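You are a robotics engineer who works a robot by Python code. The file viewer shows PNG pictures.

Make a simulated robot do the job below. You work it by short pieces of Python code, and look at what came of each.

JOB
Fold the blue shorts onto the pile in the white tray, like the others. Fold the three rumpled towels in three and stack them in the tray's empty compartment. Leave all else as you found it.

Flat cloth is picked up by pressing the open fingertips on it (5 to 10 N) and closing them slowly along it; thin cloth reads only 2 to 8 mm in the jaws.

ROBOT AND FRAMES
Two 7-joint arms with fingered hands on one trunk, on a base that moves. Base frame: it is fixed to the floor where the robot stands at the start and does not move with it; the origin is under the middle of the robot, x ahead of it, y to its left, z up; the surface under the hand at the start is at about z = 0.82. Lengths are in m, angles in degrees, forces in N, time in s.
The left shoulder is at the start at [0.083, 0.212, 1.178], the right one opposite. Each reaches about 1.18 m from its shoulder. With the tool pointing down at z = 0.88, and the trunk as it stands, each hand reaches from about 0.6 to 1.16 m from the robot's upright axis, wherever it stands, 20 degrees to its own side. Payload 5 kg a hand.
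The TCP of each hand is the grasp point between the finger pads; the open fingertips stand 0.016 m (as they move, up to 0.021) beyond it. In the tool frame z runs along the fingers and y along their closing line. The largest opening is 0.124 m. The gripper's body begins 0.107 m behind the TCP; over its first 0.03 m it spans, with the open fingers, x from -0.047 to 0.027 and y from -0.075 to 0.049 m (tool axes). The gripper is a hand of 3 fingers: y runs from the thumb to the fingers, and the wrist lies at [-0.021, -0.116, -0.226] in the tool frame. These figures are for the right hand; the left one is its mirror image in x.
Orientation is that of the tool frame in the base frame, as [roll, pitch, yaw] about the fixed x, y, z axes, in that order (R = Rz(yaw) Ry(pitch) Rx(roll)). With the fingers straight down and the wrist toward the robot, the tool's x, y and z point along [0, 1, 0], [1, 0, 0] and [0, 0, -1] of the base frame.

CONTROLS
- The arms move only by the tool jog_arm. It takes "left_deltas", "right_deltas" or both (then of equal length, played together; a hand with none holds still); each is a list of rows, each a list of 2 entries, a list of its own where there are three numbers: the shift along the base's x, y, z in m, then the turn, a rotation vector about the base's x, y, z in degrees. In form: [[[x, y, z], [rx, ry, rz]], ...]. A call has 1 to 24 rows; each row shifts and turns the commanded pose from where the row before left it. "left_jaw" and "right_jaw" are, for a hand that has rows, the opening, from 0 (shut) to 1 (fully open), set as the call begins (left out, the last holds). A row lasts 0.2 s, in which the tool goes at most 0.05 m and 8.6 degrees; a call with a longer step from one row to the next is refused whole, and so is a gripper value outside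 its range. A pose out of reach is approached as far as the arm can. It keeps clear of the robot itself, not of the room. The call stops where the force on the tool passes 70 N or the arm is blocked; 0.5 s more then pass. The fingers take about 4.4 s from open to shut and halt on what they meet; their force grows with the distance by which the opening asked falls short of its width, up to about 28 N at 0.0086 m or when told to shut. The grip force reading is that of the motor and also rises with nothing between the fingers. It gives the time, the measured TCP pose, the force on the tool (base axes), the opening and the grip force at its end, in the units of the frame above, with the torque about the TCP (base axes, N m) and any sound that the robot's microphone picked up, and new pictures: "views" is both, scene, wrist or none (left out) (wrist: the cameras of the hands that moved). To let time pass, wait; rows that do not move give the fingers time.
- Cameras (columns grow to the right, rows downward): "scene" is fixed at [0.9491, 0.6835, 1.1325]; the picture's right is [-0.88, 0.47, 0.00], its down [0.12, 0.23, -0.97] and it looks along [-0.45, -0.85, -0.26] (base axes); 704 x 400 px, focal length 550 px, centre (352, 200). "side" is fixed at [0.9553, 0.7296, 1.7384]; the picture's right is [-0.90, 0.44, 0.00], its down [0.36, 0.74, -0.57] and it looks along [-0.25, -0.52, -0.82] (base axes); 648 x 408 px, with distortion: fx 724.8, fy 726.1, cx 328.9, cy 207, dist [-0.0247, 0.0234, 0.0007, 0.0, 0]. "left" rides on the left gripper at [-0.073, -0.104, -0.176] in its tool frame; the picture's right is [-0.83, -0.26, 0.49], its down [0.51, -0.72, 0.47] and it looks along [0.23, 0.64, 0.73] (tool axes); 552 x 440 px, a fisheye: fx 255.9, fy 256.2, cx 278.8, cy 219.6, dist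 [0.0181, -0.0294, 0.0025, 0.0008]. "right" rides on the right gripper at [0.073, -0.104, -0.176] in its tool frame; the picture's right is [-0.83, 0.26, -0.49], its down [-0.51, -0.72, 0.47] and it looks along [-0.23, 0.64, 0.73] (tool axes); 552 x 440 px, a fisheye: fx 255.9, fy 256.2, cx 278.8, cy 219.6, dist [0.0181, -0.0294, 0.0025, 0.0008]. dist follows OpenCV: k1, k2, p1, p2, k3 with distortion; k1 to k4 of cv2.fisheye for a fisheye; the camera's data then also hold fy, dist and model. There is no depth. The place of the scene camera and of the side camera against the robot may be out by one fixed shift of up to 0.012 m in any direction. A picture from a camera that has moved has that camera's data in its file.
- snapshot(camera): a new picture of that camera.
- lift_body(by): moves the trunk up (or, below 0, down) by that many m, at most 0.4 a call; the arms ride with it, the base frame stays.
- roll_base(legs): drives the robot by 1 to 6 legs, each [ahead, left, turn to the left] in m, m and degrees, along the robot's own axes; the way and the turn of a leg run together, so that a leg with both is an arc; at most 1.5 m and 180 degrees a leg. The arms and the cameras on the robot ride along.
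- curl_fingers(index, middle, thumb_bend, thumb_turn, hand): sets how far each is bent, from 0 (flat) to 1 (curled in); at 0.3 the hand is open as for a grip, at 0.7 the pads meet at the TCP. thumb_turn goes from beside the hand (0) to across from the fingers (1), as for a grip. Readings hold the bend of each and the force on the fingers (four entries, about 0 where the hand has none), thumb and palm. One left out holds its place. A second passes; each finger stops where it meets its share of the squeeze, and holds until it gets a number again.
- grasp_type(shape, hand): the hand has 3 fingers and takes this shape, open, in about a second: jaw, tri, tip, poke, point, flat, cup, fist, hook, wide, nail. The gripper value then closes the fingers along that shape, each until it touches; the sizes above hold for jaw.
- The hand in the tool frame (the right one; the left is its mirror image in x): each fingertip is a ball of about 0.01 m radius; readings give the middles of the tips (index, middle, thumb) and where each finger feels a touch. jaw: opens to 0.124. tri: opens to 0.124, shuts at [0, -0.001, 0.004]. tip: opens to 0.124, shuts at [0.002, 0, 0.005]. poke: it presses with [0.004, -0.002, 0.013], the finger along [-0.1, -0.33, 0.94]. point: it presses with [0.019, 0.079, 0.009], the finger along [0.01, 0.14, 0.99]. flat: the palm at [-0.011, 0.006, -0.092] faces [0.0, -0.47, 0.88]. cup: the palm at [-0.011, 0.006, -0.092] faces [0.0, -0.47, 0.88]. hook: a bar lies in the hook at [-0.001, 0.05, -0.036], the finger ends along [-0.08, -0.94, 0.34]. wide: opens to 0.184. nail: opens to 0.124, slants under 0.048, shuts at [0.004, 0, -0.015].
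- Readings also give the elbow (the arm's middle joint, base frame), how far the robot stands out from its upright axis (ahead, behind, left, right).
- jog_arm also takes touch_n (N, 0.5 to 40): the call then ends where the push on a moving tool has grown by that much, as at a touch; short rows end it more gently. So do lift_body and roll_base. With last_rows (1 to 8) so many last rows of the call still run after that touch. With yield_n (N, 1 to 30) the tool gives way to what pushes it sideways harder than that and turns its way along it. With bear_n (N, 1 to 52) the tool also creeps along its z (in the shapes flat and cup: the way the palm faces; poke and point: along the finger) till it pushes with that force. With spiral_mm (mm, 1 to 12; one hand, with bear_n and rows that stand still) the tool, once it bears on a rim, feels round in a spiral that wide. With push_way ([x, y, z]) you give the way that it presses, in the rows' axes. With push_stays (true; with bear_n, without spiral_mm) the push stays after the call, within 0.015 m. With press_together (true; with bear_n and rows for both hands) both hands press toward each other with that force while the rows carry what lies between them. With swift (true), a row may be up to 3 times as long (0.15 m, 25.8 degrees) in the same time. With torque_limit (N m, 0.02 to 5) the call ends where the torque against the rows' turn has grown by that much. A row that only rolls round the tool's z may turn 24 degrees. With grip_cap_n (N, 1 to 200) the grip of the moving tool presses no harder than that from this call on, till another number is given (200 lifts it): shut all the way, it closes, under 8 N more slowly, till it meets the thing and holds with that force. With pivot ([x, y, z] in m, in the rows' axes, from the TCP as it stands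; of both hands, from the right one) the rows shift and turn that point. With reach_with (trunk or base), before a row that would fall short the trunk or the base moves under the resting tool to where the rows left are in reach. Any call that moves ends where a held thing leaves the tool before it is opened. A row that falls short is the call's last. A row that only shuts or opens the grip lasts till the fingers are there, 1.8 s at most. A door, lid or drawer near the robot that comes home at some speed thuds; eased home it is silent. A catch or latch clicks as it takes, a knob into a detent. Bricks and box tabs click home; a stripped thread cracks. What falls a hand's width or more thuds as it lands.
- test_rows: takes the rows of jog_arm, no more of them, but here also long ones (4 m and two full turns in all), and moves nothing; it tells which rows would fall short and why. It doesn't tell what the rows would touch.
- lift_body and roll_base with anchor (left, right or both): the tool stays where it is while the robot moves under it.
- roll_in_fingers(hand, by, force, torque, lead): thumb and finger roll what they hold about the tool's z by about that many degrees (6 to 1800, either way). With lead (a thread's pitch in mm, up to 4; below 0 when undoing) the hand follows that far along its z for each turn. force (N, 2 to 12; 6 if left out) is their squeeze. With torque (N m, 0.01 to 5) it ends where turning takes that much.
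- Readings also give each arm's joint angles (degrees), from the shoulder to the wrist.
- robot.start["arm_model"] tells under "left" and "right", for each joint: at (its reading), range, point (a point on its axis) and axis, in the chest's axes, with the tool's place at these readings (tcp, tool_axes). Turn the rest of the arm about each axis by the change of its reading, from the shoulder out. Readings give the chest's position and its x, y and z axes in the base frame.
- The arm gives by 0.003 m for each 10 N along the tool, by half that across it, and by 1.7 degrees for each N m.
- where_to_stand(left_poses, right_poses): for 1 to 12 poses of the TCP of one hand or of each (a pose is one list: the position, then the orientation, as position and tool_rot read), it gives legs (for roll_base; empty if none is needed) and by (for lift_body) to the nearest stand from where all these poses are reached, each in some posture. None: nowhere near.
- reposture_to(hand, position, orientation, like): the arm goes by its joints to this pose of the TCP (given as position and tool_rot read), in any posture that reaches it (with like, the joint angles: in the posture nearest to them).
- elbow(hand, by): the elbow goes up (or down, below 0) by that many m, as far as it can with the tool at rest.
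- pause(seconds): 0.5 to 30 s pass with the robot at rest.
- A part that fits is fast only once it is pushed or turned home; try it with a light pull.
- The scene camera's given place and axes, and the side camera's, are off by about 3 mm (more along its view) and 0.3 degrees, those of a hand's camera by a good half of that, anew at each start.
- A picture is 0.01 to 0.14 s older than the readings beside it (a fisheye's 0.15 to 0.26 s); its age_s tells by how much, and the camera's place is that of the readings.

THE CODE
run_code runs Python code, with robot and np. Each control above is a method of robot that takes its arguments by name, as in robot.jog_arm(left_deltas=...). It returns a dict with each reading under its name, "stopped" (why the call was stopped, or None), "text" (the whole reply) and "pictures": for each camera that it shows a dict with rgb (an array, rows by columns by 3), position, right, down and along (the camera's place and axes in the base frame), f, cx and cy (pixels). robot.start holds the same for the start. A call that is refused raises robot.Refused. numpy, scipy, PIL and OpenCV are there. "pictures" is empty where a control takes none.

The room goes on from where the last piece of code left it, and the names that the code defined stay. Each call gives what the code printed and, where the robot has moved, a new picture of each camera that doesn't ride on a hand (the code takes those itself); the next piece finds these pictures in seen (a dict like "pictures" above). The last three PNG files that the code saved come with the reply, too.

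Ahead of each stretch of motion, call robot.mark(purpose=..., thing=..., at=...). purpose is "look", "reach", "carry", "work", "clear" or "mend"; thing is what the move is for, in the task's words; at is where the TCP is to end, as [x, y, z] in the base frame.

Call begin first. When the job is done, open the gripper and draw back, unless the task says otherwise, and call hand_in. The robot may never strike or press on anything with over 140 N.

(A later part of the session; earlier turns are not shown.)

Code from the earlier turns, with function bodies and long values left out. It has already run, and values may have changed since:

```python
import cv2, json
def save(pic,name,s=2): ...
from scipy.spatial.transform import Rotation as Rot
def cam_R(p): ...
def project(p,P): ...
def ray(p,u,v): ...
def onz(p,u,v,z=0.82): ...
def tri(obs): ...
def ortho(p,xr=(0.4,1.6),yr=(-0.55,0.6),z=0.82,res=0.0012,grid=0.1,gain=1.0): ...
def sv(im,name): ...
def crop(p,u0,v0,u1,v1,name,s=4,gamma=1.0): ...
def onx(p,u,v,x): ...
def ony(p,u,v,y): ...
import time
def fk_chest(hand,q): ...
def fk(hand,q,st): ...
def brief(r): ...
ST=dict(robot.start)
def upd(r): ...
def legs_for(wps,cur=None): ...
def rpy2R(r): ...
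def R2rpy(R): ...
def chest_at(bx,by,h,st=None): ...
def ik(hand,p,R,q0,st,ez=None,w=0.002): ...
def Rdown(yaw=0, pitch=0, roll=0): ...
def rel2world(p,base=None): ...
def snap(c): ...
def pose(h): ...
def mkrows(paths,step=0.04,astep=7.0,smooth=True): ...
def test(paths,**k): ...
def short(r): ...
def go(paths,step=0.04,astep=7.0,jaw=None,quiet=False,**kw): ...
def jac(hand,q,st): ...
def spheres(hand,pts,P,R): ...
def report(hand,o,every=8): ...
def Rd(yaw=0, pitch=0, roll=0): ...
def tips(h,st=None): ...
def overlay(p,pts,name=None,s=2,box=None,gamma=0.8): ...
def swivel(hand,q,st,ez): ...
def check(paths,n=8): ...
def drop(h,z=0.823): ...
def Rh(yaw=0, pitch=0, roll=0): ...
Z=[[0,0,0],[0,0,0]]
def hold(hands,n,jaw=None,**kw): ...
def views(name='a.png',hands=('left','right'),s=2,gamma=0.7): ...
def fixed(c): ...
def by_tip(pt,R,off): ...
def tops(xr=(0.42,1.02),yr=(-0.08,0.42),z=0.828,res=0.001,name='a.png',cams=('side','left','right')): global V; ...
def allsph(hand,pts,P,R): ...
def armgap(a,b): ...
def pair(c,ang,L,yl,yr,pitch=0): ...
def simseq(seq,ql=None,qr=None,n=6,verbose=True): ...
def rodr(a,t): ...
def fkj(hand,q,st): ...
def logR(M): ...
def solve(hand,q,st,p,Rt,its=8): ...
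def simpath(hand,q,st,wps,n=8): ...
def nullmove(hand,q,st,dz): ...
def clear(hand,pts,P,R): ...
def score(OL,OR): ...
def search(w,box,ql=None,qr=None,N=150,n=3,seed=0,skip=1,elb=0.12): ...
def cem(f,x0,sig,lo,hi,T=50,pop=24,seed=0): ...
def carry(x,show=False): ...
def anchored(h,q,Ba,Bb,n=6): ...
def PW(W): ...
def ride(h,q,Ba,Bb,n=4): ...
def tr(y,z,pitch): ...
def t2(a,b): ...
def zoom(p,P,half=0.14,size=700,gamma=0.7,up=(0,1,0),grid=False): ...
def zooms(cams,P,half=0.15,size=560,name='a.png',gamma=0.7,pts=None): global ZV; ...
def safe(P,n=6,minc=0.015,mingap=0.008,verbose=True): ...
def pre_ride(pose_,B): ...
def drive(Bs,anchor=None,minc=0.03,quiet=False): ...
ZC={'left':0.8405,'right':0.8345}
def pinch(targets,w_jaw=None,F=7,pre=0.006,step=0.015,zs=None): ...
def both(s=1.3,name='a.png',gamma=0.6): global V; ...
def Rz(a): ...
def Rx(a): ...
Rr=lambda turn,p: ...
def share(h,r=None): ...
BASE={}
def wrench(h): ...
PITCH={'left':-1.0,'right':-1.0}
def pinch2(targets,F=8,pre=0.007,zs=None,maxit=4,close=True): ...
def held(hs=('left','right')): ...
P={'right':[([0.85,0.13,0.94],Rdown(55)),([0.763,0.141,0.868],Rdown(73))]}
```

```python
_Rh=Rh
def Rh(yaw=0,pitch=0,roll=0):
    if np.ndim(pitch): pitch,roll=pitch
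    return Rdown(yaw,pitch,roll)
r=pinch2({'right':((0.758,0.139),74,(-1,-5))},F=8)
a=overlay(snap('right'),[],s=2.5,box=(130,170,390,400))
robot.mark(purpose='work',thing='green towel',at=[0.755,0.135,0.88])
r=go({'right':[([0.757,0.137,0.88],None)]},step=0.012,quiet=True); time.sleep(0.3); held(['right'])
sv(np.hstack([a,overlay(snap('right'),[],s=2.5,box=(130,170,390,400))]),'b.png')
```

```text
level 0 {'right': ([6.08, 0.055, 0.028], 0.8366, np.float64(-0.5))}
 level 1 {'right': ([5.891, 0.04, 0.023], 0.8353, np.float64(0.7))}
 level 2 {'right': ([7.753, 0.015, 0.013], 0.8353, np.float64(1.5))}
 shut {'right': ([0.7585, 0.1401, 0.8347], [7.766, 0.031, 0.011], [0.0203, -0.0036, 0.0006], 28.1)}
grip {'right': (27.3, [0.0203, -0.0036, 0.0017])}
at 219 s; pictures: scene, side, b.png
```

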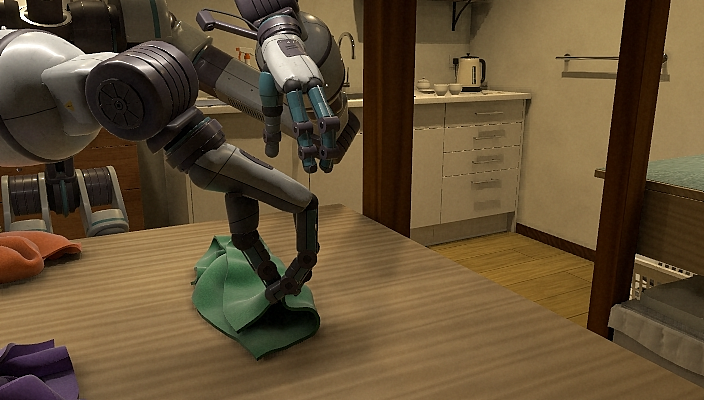

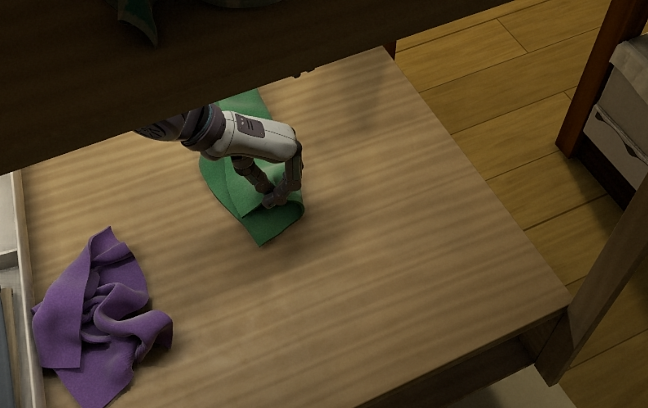

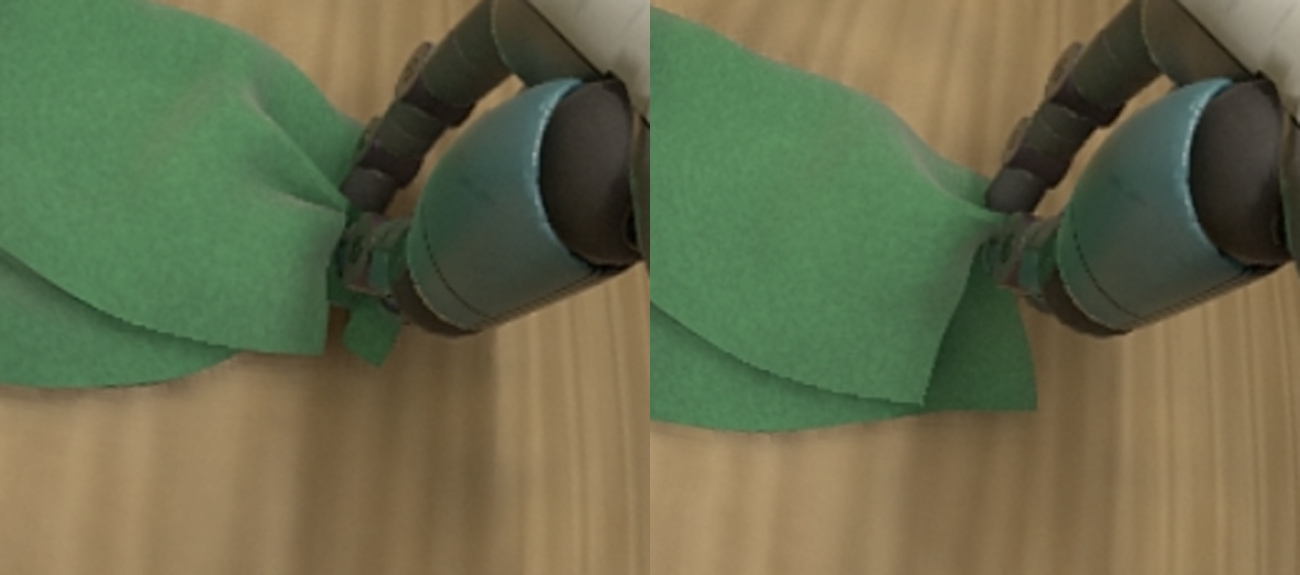

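```python
P={'right':[([0.71,0.133,0.905],Rdown(76,-3)),([0.65,0.125,0.895],Rdown(80,-12)),([0.605,0.118,0.862],Rdown(84,-20))],'left':[(None,None),([0.67,-0.08,1.02],Rdown(8)),([0.67,-0.12,1.03],Rdown(8))]}
robot.mark(purpose='work',thing='green towel',at=[0.605,0.118,0.862])
if not safe(P):
    P['right']=[([0.71,0.133,0.905],Rdown(72,0)),([0.65,0.125,0.895],Rdown(68,0)),([0.605,0.118,0.862],Rdown(64,0))]
if safe(P):
    r=go(P,step=0.014,astep=4,quiet=True); held(['right']); time.sleep(0.4)
    V={h:snap(h) for h in('left','right')}
    ZA=zooms([fixed('scene'),fixed('side'),V['right']],[0.70,0.08,0.83],0.17,520,'a.png',gamma=0.6)
```

```text
BAD gap 0.033 | right clr [0.311 0.124 0.191] err 0.076 elbz 1.14 | left clr [0.021 0.087 0.155] err 0.000 elbz 0.98 ['right hand would fall short: row 1 (row 1: the arm is stretched; short by 0.063 m and 10.0 degrees; no clear posture reaches the last pose from here; it does with the base 0.071 m ahead and 0.071 to the left and the trunk moved by -0.3; with reach_with the robot looks for a place from which the rows are in reach)']
right maxerr 0.076 min clear post/table/shelf [0.311 0.124 0.191]
    [0.71 0.13 0.9 ] [112.  -2. -72.  38.  90. -66. -38.] elb [ 1.08 -0.22  1.12] [0.31 0.12 0.21]
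    [0.66 0.12 0.9 ] [119. -17. -90.  15. 108. -69. -48.] elb [ 0.96 -0.26  1.16] [0.33 0.16 0.19]
    [0.67 0.11 0.86] [117. -17. -97.  15. 114. -68. -51.] elb [ 0.96 -0.26  1.14] [0.33 0.15 0.19]
left maxerr 0.000 min clear post/table/shelf [0.021 0.087 0.155]
    [ 0.66 -0.04  1.  ] [ 81.  43. -30. 113.  43. -99.  39.] elb [ 0.41 -0.43  0.97] [0.02 0.09 0.15]
    [ 0.67 -0.08  1.02] [  82.   43.  -29.  119.   44. -106.   45.] elb [ 0.41 -0.44  0.97] [0.02 0.09 0.15]
    [ 0.67 -0.12  1.03] [  80.   45.  -27.  125.   46. -109.   47.] elb [ 0.4  -0.45  0.98] [0.03 0.09 0.16]
[0.062 0.033 0.036]
OK  gap 0.035 | right clr [0.28  0.122 0.217] err 0.000 elbz 1.10 | left clr [0.021 0.087 0.155] err 0.000 elbz 0.98 
grip {'right': (28.3, [0.0203, -0.0036, 0.0017])}
at 222 s; pictures: scene, side, a.png
```

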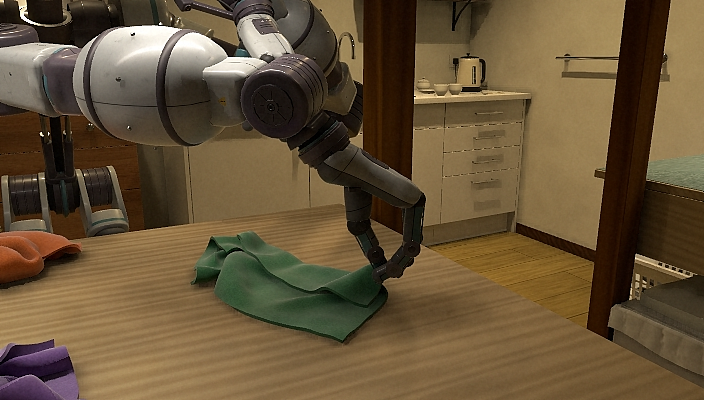

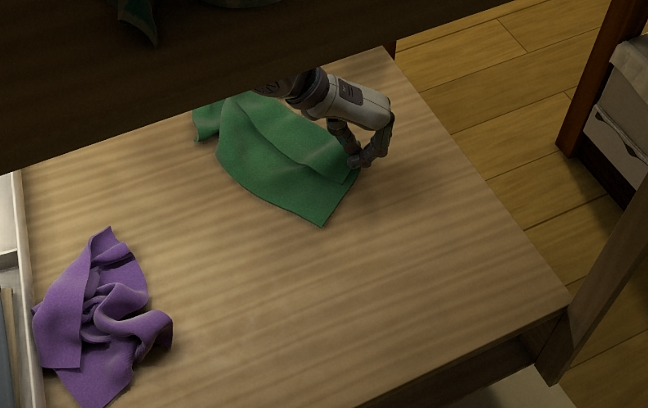

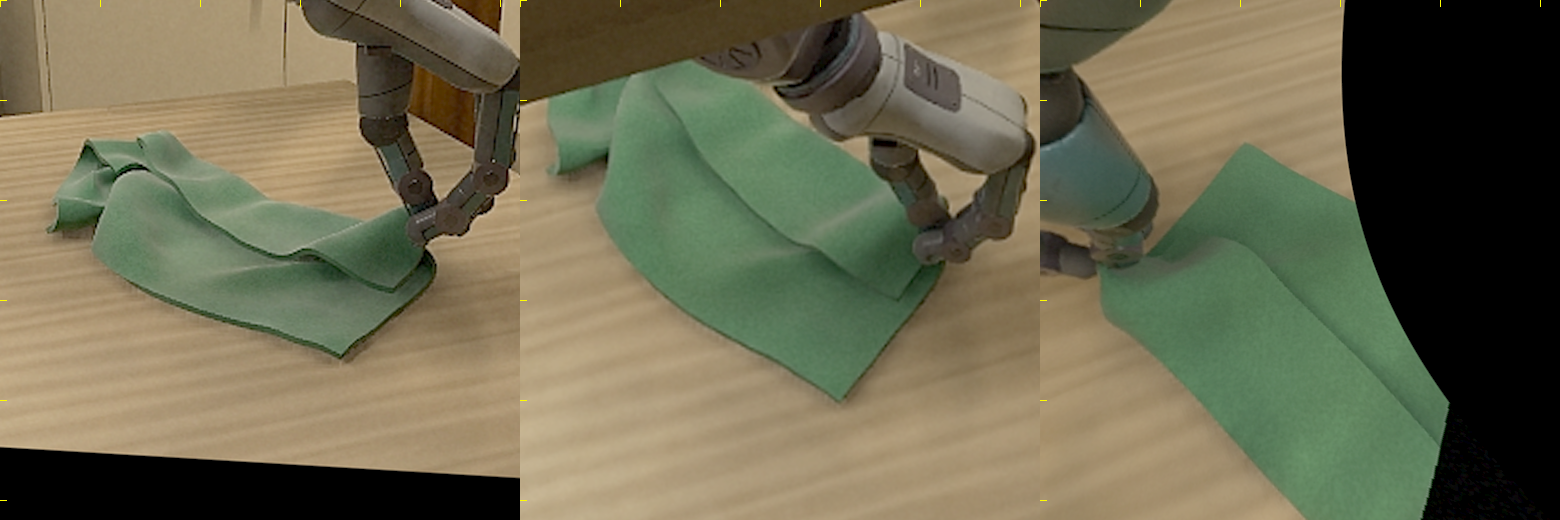

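```python
robot.mark(purpose='clear',thing='green towel',at=[0.62,0.12,0.91])
r=hold(['right'],5,jaw=0.53)
P={'right':[([0.615,0.12,0.905],Rdown(60)),([0.725,0.14,0.915],Rdown(40))]}
robot.mark(purpose='reach',thing='green towel',at=[0.725,0.14,0.915])
if safe(P):
    go(P,step=[0.018,0.025],quiet=True); time.sleep(0.5)
    tops(xr=(0.55,0.88),yr=(-0.12,0.26),z=0.825,res=0.0007,cams=('side','right'))
```

```text
OK  gap 0.049 | right clr [0.28  0.149 0.186] err 0.000 elbz 1.16
at 226 s; pictures: scene, side, a.png
```

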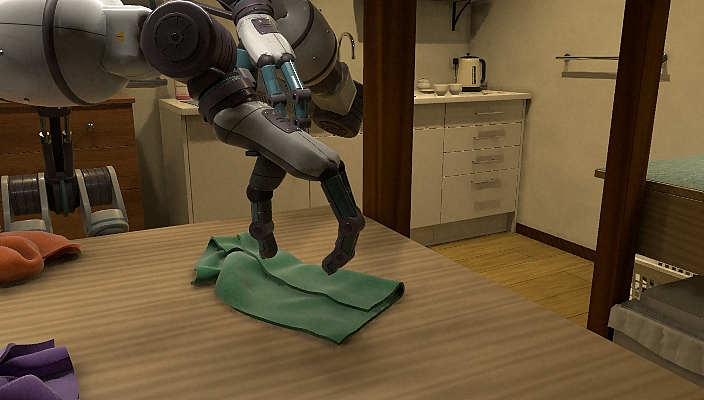

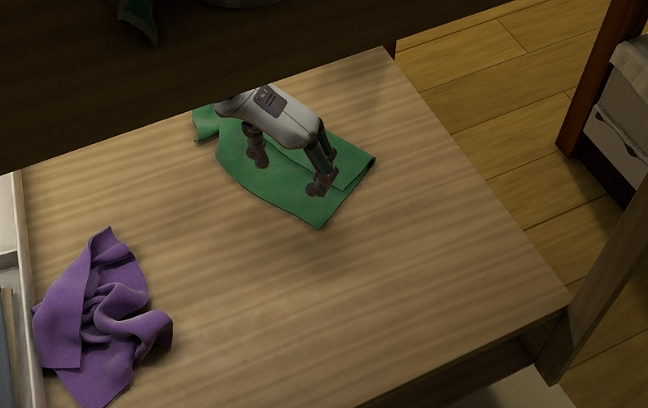

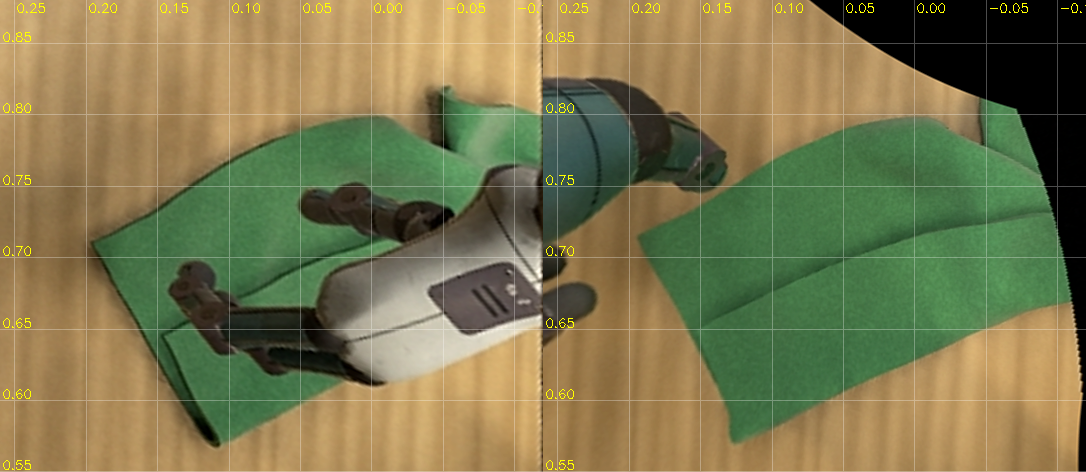

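```python
PITCH={'left':0.8,'right':1.2}
robot.mark(purpose='reach',thing='green towel',at=[0.715,0.134,0.835])
go({'right':[([0.715,0.134,0.862],Rdown(29,1))]},step=0.02,quiet=True); time.sleep(0.3)
r=pinch2({'right':((0.715,0.134),29)},F=8)
a=overlay(snap('right'),[],s=2.5,box=(130,170,390,400))
robot.mark(purpose='work',thing='green towel',at=[0.72,0.13,0.885])
r=go({'right':[([0.72,0.13,0.885],None)]},step=0.012,quiet=True); time.sleep(0.3); held(['right'])
sv(np.hstack([a,overlay(snap('right'),[],s=2.5,box=(130,170,390,400))]),'b.png')
```

```text
level 0 {'right': ([8.88, -0.028, 0.001], 0.8347, np.float64(0.9))}
 level 1 {'right': ([5.598, 0.033, -0.004], 0.8344, np.float64(0.2))}
 level 2 {'right': ([7.789, -0.014, 0.0], 0.8346, np.float64(0.6))}
 shut {'right': ([0.7143, 0.1334, 0.8348], [7.905, 0.002, 0.007], [0.0058, 0.0053, -0.0153], 27.7)}
grip {'right': (27.7, [0.0058, 0.0053, -0.0147])}
at 238 s; pictures: scene, side, b.png
```

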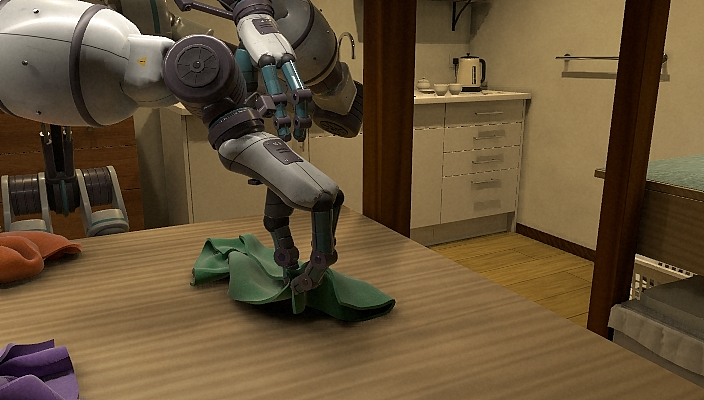

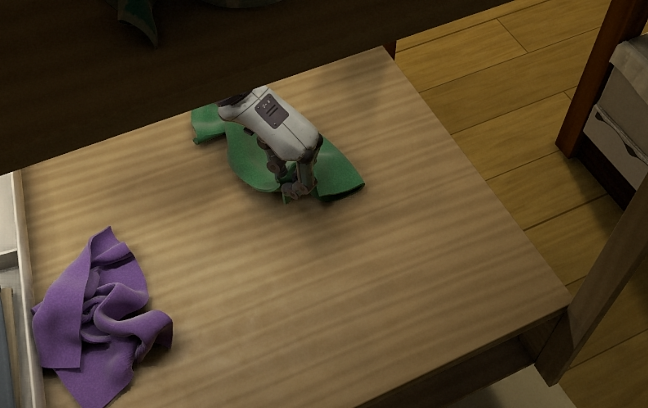

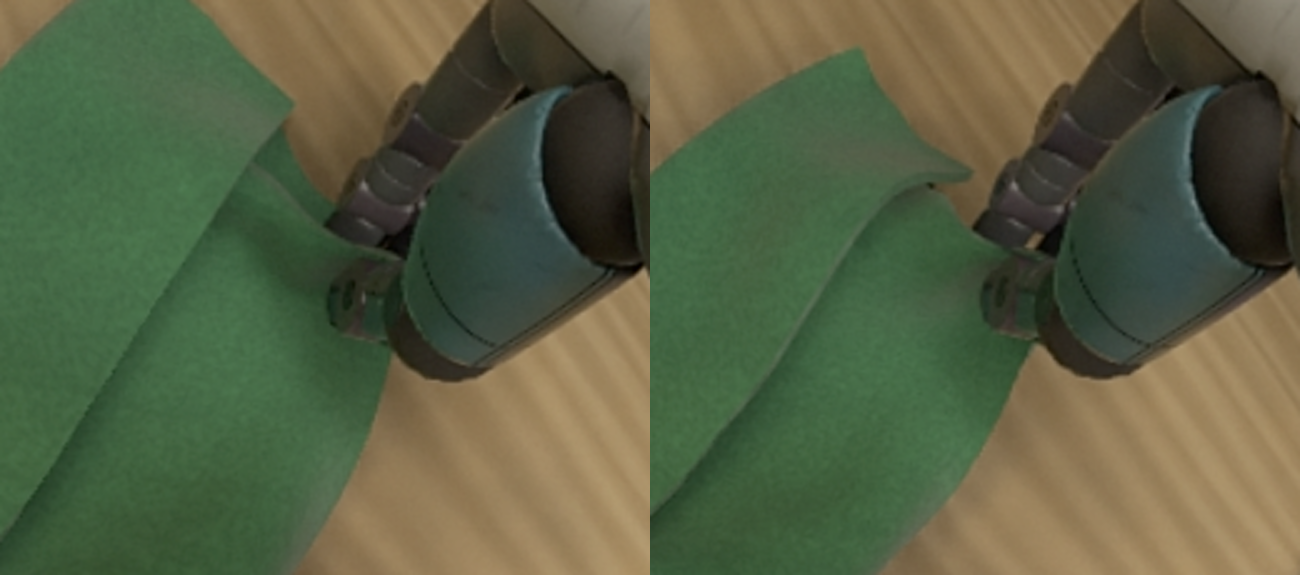

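```python
P={'right':[([0.74,0.125,0.98],Rx(8)@Rdown(25)),([0.79,0.12,1.13],Rx(28)@Rdown(15))]}
robot.mark(purpose='work',thing='green towel',at=[0.79,0.12,1.13])
if safe(P):
    r=go(P,step=0.022,quiet=True); held(['right']); time.sleep(0.8)
    V={h:snap(h) for h in('left','right')}
    ZA=zooms([fixed('scene'),fixed('side'),V['right']],[0.78,0.10,0.96],0.2,520,'a.png',gamma=0.6)
    ZB=zooms([V['left']],[0.78,0.10,0.96],0.2,520,'b.png',gamma=0.6)
```

```text
OK  gap 0.020 | right clr [0.214 0.168 0.064] err 0.000 elbz 1.28 
grip {'right': (27.9, [0.0049, 0.0052, -0.0147])}
at 242 s; pictures: scene, side, a.png, b.png
```

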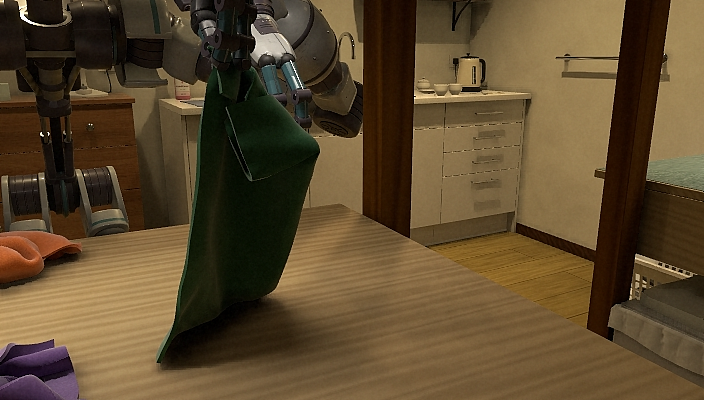

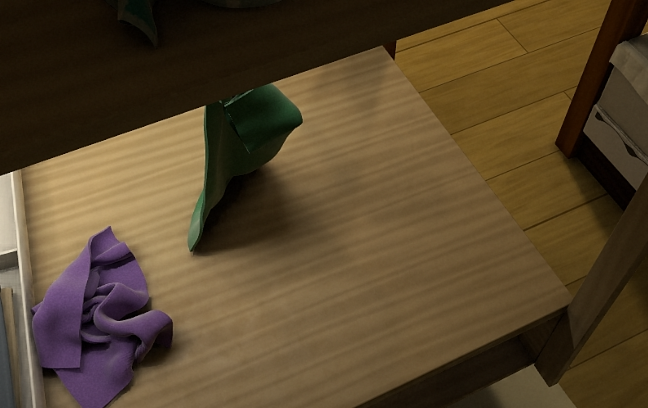

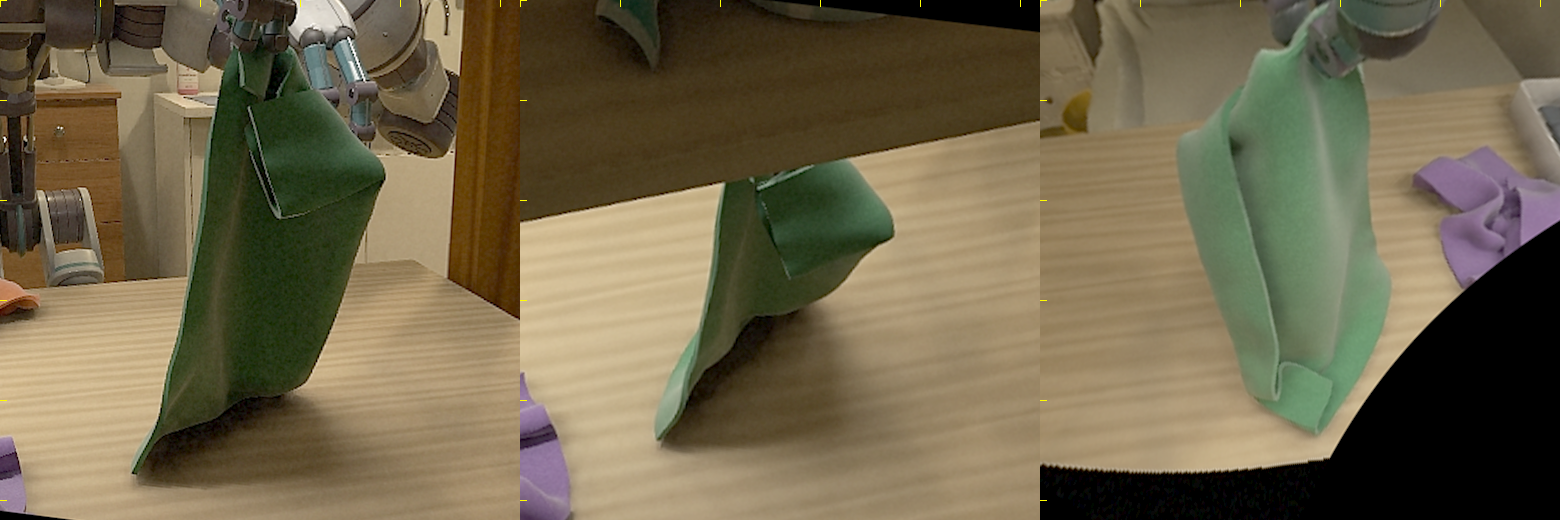

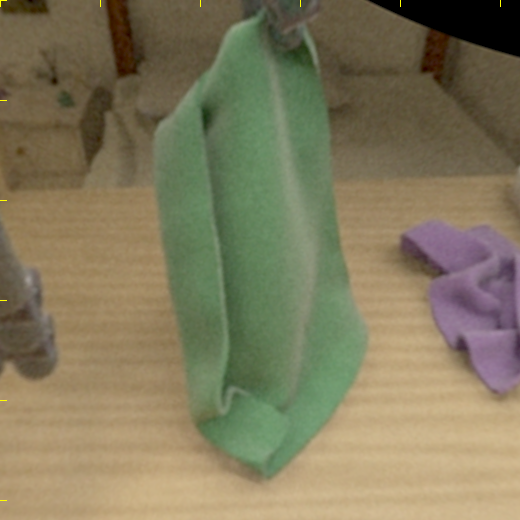

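```python
P={'right':[([0.85,0.06,1.2],Rx(45)@Rdown(20)),([0.90,-0.02,1.27],Rx(55)@Rdown(25))]}
robot.mark(purpose='work',thing='green towel',at=[0.90,-0.02,1.27])
if safe(P):
    r=go(P,step=0.025); held(['right']); time.sleep(1.2)
    V={h:snap(h) for h in('left','right')}
    ZA=zooms([fixed('scene'),V['left'],V['right']],[0.88,-0.02,1.07],0.25,520,'a.png',gamma=0.6)
```

```text
OK  gap 0.022 | right clr [0.066 0.315 0.067] err 0.000 elbz 1.33 
t=245.0 stop=None
 L p[0.6694, -0.1193, 1.0297] rot[179.7, -0.2, -172.1] F[0.0, 0.4, 0.1] w0.1155 g0.2 ff[0.0, 0.1, 0.0, 0.0, 0.0, 0.1] elb[0.36, -0.46, 1.02] q[86, 51, -35, 125, 50, -103, 52]
 R p[0.9, -0.0192, 1.2704] rot[127.5, 20.2, -165.1] F[0.3, 0.7, -0.4] w0.0000 g28.5 ff[0.0, 0.0, 0.0, 0.0, 0.0, 0.1] elb[1.41, -0.31, 1.33] q[144, 38, -96, 124, 19, -73, 73]
 base [0.9558, -0.7858, 93.3] chest [0.9524, -0.7211, 1.1904]
  + right joints allow a turn about the tool's z of: [90.0, -60.0]
grip {'right': (28.5, [0.0049, 0.0047, -0.0133])}
at 248 s; pictures: scene, side, a.png
```

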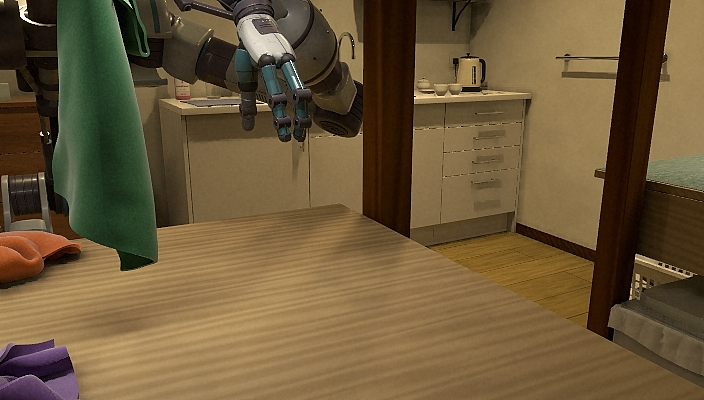

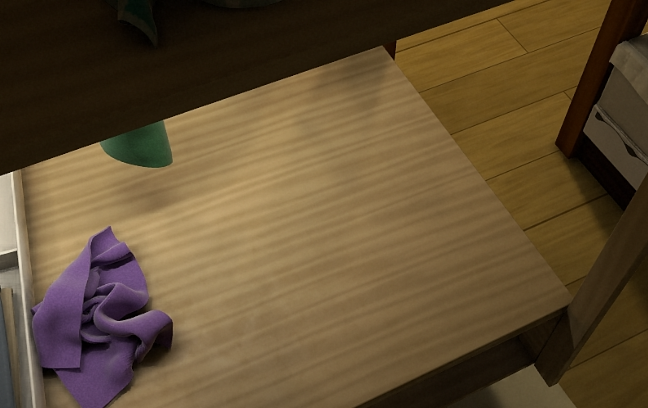

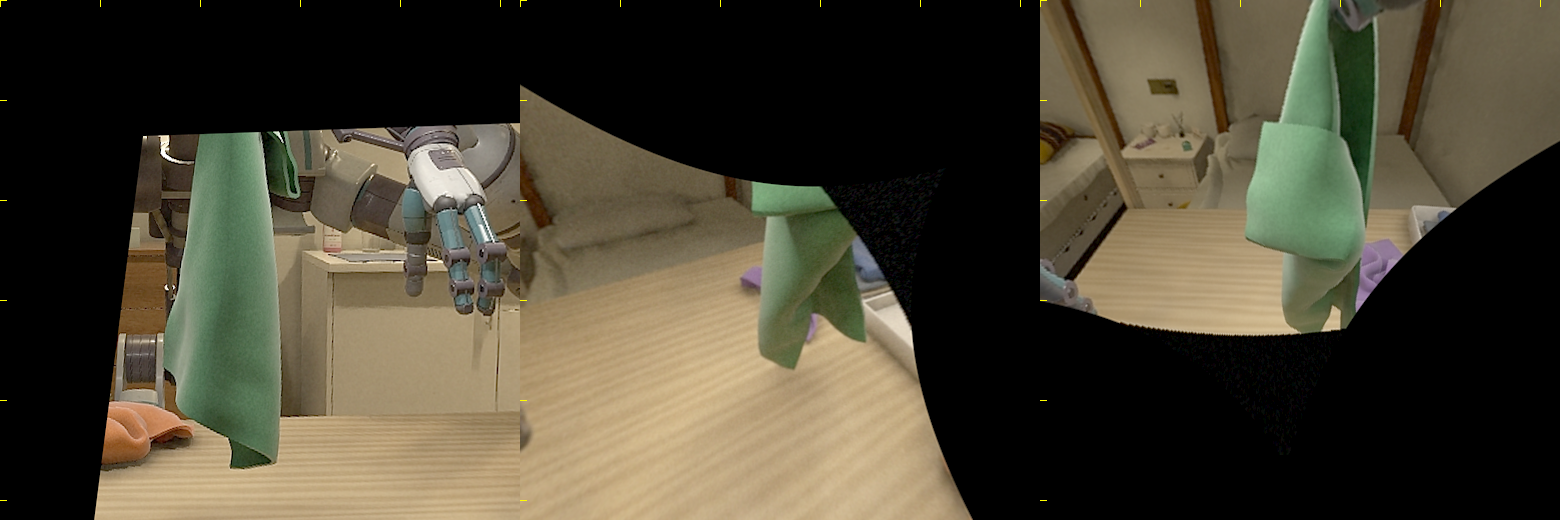

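```python
def Rside(hand,phi,dip=0,roll=0):
    """handshake pose: fingers point along azimuth phi (deg from +x), dipped down by dip; left: fingers on the left, right: fingers on the right"""
    a=np.array([np.cos(np.radians(phi))*np.cos(np.radians(dip)),np.sin(np.radians(phi))*np.cos(np.radians(dip)),-np.sin(np.radians(dip))])
    l=np.array([-np.sin(np.radians(phi)),np.cos(np.radians(phi)),0.0]); y=l if hand=='left' else -l
    return Rot.from_rotvec(a*roll,degrees=True).as_matrix()@np.stack([np.cross(y,a),y,a],1)
P={'left':[([0.72,-0.07,1.08],Rside('left',55,50,50)),([0.76,-0.01,1.12],Rside('left',35,10))],'right':[([0.92,0.05,1.26],Rx(55)@Rdown(25)),([0.94,0.11,1.255],Rx(56)@Rdown(25))]}
safe(P)
print(R2rpy(P['left'][0][1]),P['left'][0][1])
```

```text
OK  gap 0.070 | left clr [0.031 0.033 0.189] err 0.000 elbz 0.82 | right clr [0.056 0.335 0.066] err 0.000 elbz 1.30 
[147.2676  24.4045 177.7324] [[-0.9099 -0.19    0.3687]
 [ 0.036   0.8494  0.5265]
 [-0.4132  0.4924 -0.766 ]]
at 251 s; pictures: scene, side
```

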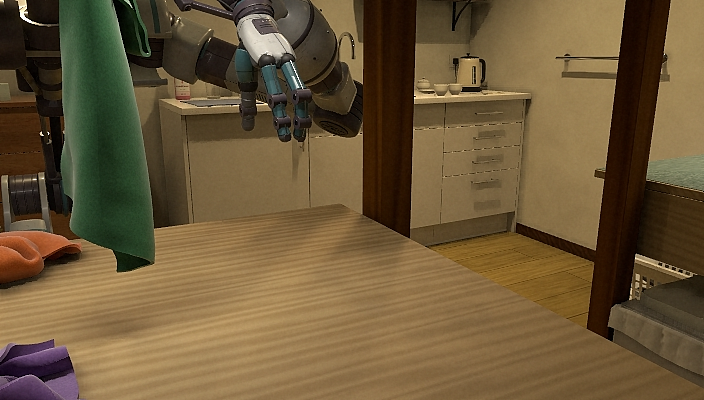

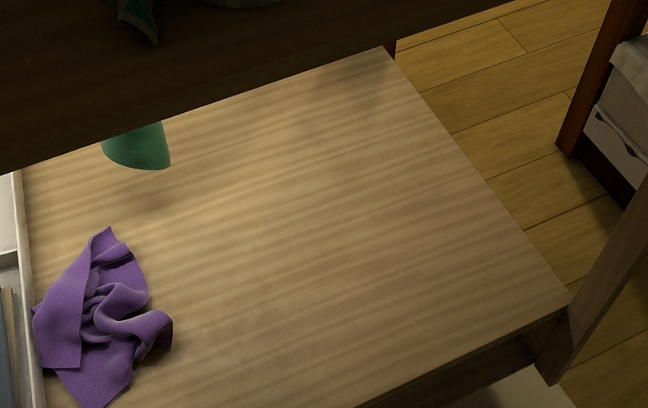

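```python
import inspect
print(pose('left'),pose('right'))
```

```text
(array([ 0.6694, -0.1193,  1.0297]), array([[-0.9905, -0.1374, -0.0042],
       [-0.1374,  0.9905,  0.0047],
       [ 0.0035,  0.0052, -1.    ]])) (array([ 0.9   , -0.0192,  1.2704]), array([[-0.9069, -0.4213, -0.0009],
       [-0.2413,  0.5179,  0.8207],
       [-0.3453,  0.7446, -0.5713]]))
at 251 s; pictures: none, as the robot has not moved
```

```python
S=fixed('side'); C=fixed('scene')
sv(np.hstack([cv2.resize(S['rgb'],None,fx=1.4,fy=1.4)[:560],cv2.resize(C['rgb'],None,fx=1.4,fy=1.4)[:560]]),'b.png')
both(name='c.png')
Vl=snap('left');Vr=snap('right')
Z3=zooms([C,S,Vl],[0.89,-0.02,1.08],half=0.24,size=600,name='a.png')
```

```text
at 253 s; pictures: b.png, c.png, a.png
```

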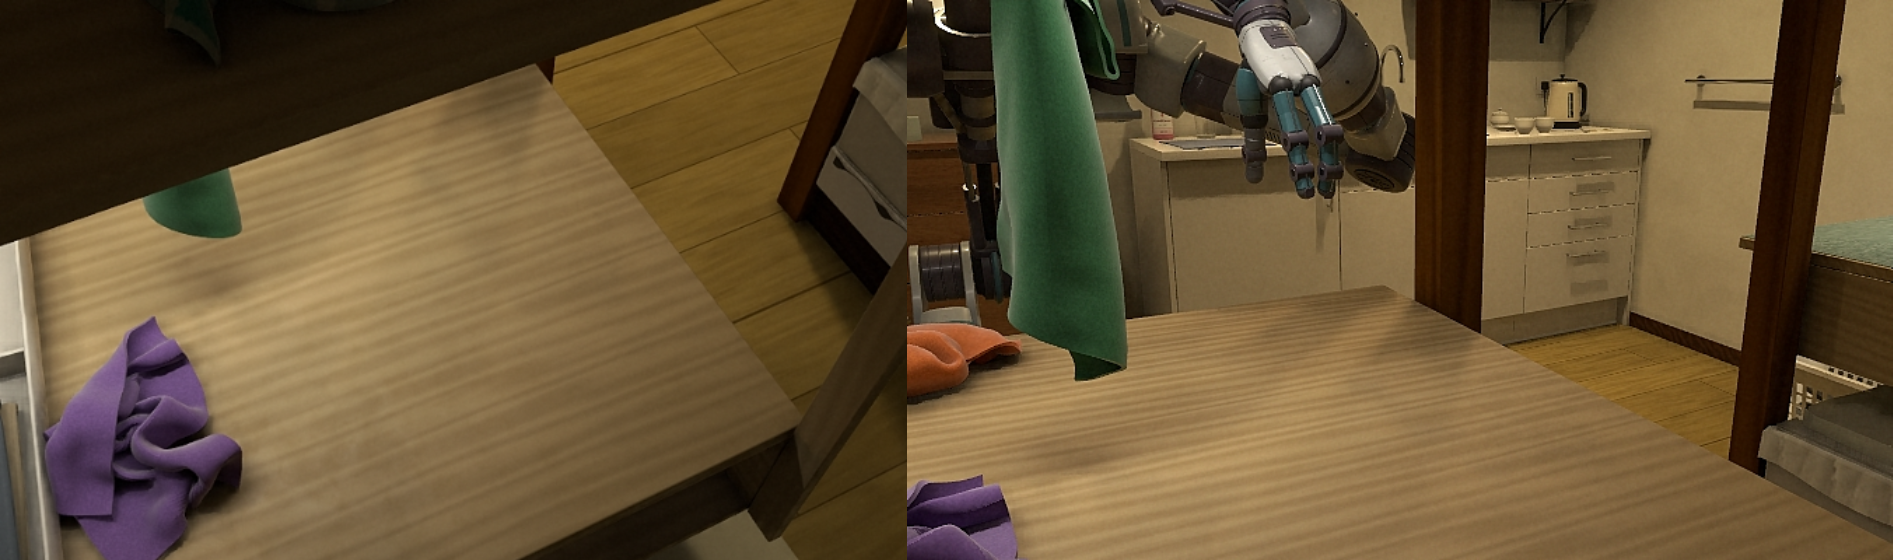

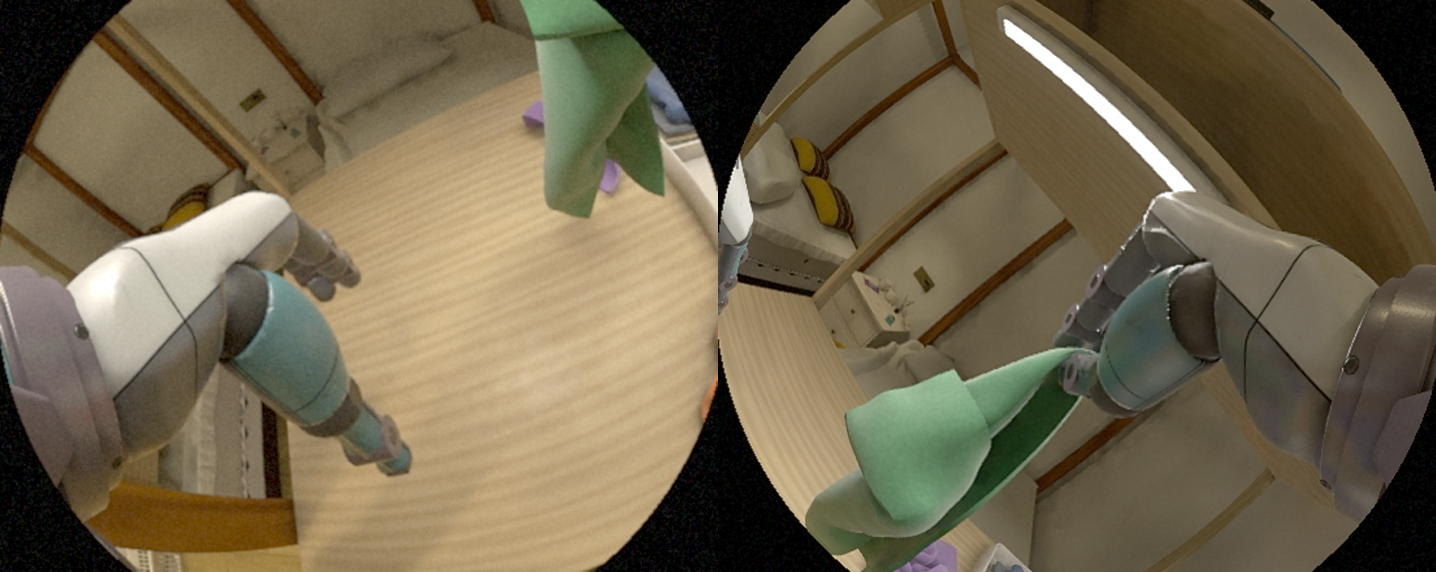

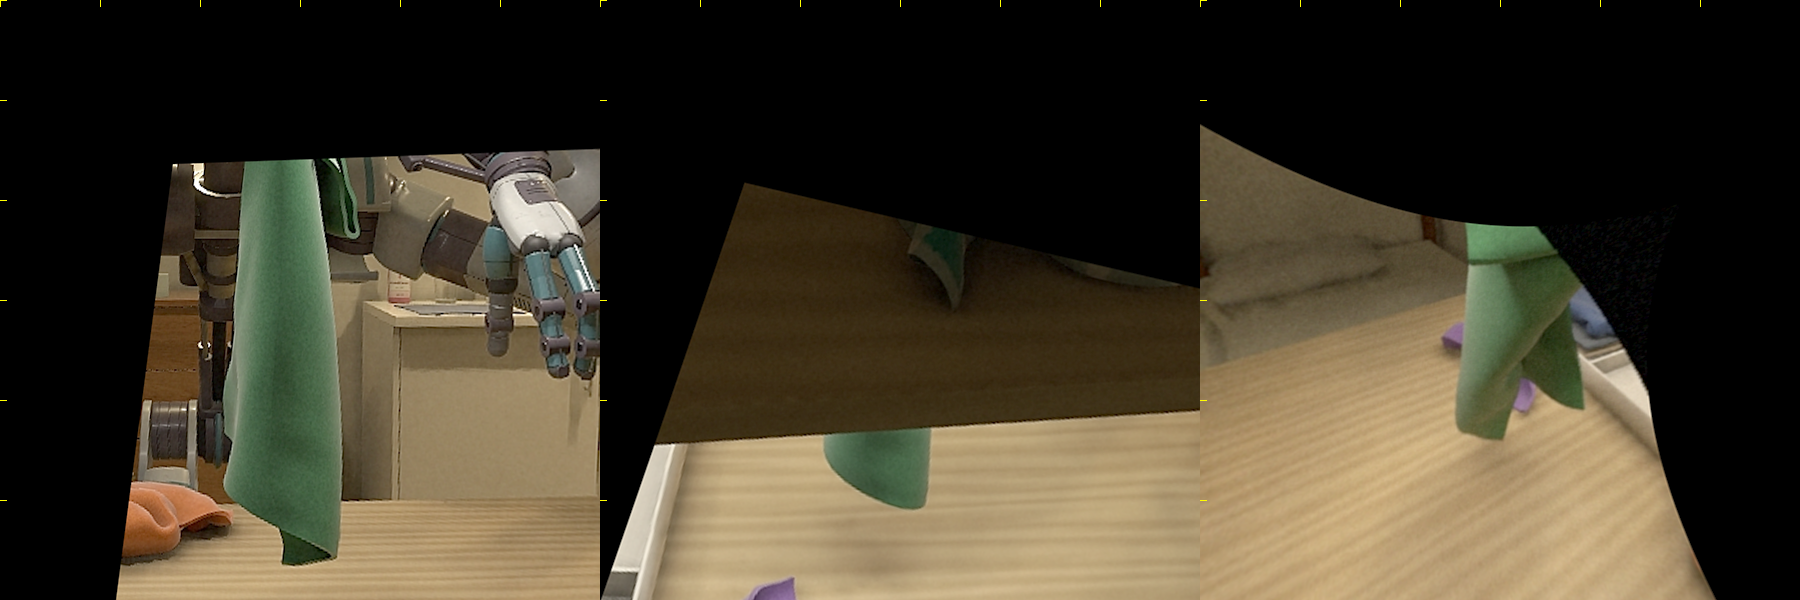

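```python
print(Vr['position'],Vl['position'])
Z3=zooms([Vr],[0.88,-0.03,1.13],half=0.15,size=900,name='a.png')
Z4=zooms([C,Vl],[0.86,-0.03,1.11],half=0.08,size=700,name='b.png')
```

```text
[ 0.8789 -0.2357  1.2688] [ 0.7562 -0.2134  1.2051]
at 253 s; pictures: a.png, b.png
```

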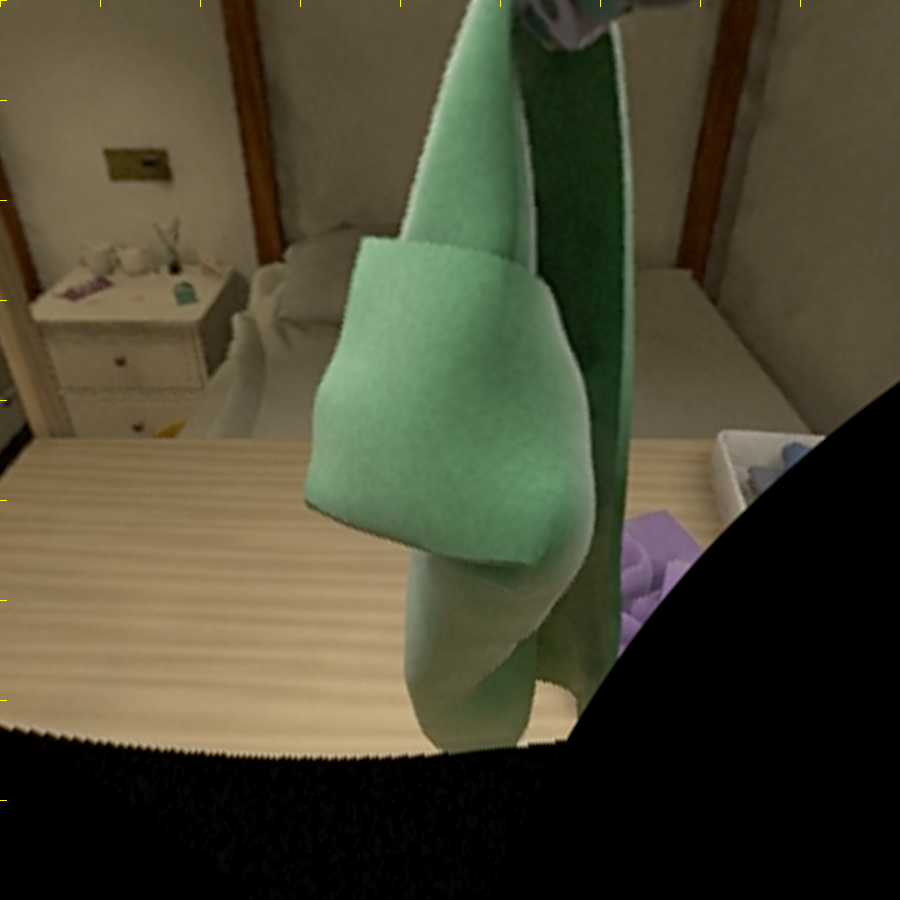

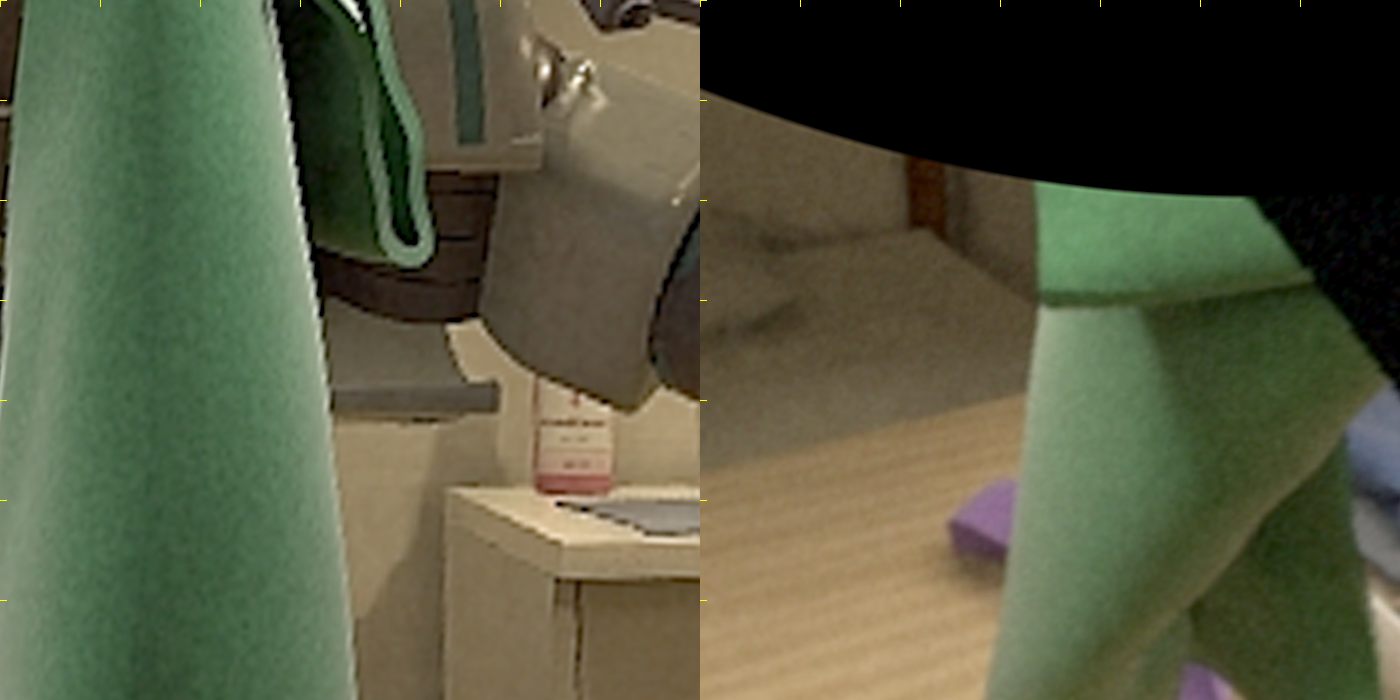

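```python
U=tri([(Z3[0],308,500),(Z4[0],410,262),(Z4[1],1040-700,303)]); print(U)
U2=tri([(Z3[0],535,562),(Z4[1],1310-700,278)]); print(U2)
o=Z3[0]['position']
def rayd(p,u,v):
    d=np.array(p['along'])+(u-p['cx'])/p['f']*np.array(p['right'])+(v-p['cy'])/p['f']*np.array(p['down']); return d/np.linalg.norm(d)
for nm,(u,v) in {'tip':(363,238),'mid':(318,390),'topr':(545,280),'rgt':(595,500)}.items():
    d=rayd(Z3[0],u,v); print(nm,[ (o+d*t).round(3).tolist() for t in (0.19,0.21,0.23,0.25)])
print(tri([(Z3[0],318,390),(Z4[0],410,100)]))
```

```text
(array([ 0.8402, -0.0602,  1.1328]), array([0.0026, 0.0032, 0.0029]))
(array([ 0.9017, -0.0736,  1.1284]), array([0.0067, 0.0067]))
tip [[0.859, -0.056, 1.21], [0.857, -0.037, 1.204], [0.854, -0.018, 1.198], [0.852, 0.001, 1.192]]
mid [[0.847, -0.073, 1.177], [0.843, -0.055, 1.167], [0.84, -0.038, 1.158], [0.837, -0.021, 1.148]]
topr [[0.903, -0.06, 1.201], [0.906, -0.041, 1.194], [0.908, -0.023, 1.186], [0.911, -0.004, 1.179]]
rgt [[0.916, -0.089, 1.154], [0.92, -0.073, 1.142], [0.924, -0.058, 1.13], [0.928, -0.042, 1.118]]
(array([ 0.843, -0.056,  1.168]), array([0.0006, 0.0006]))
at 253 s; pictures: none, as the robot has not moved
```

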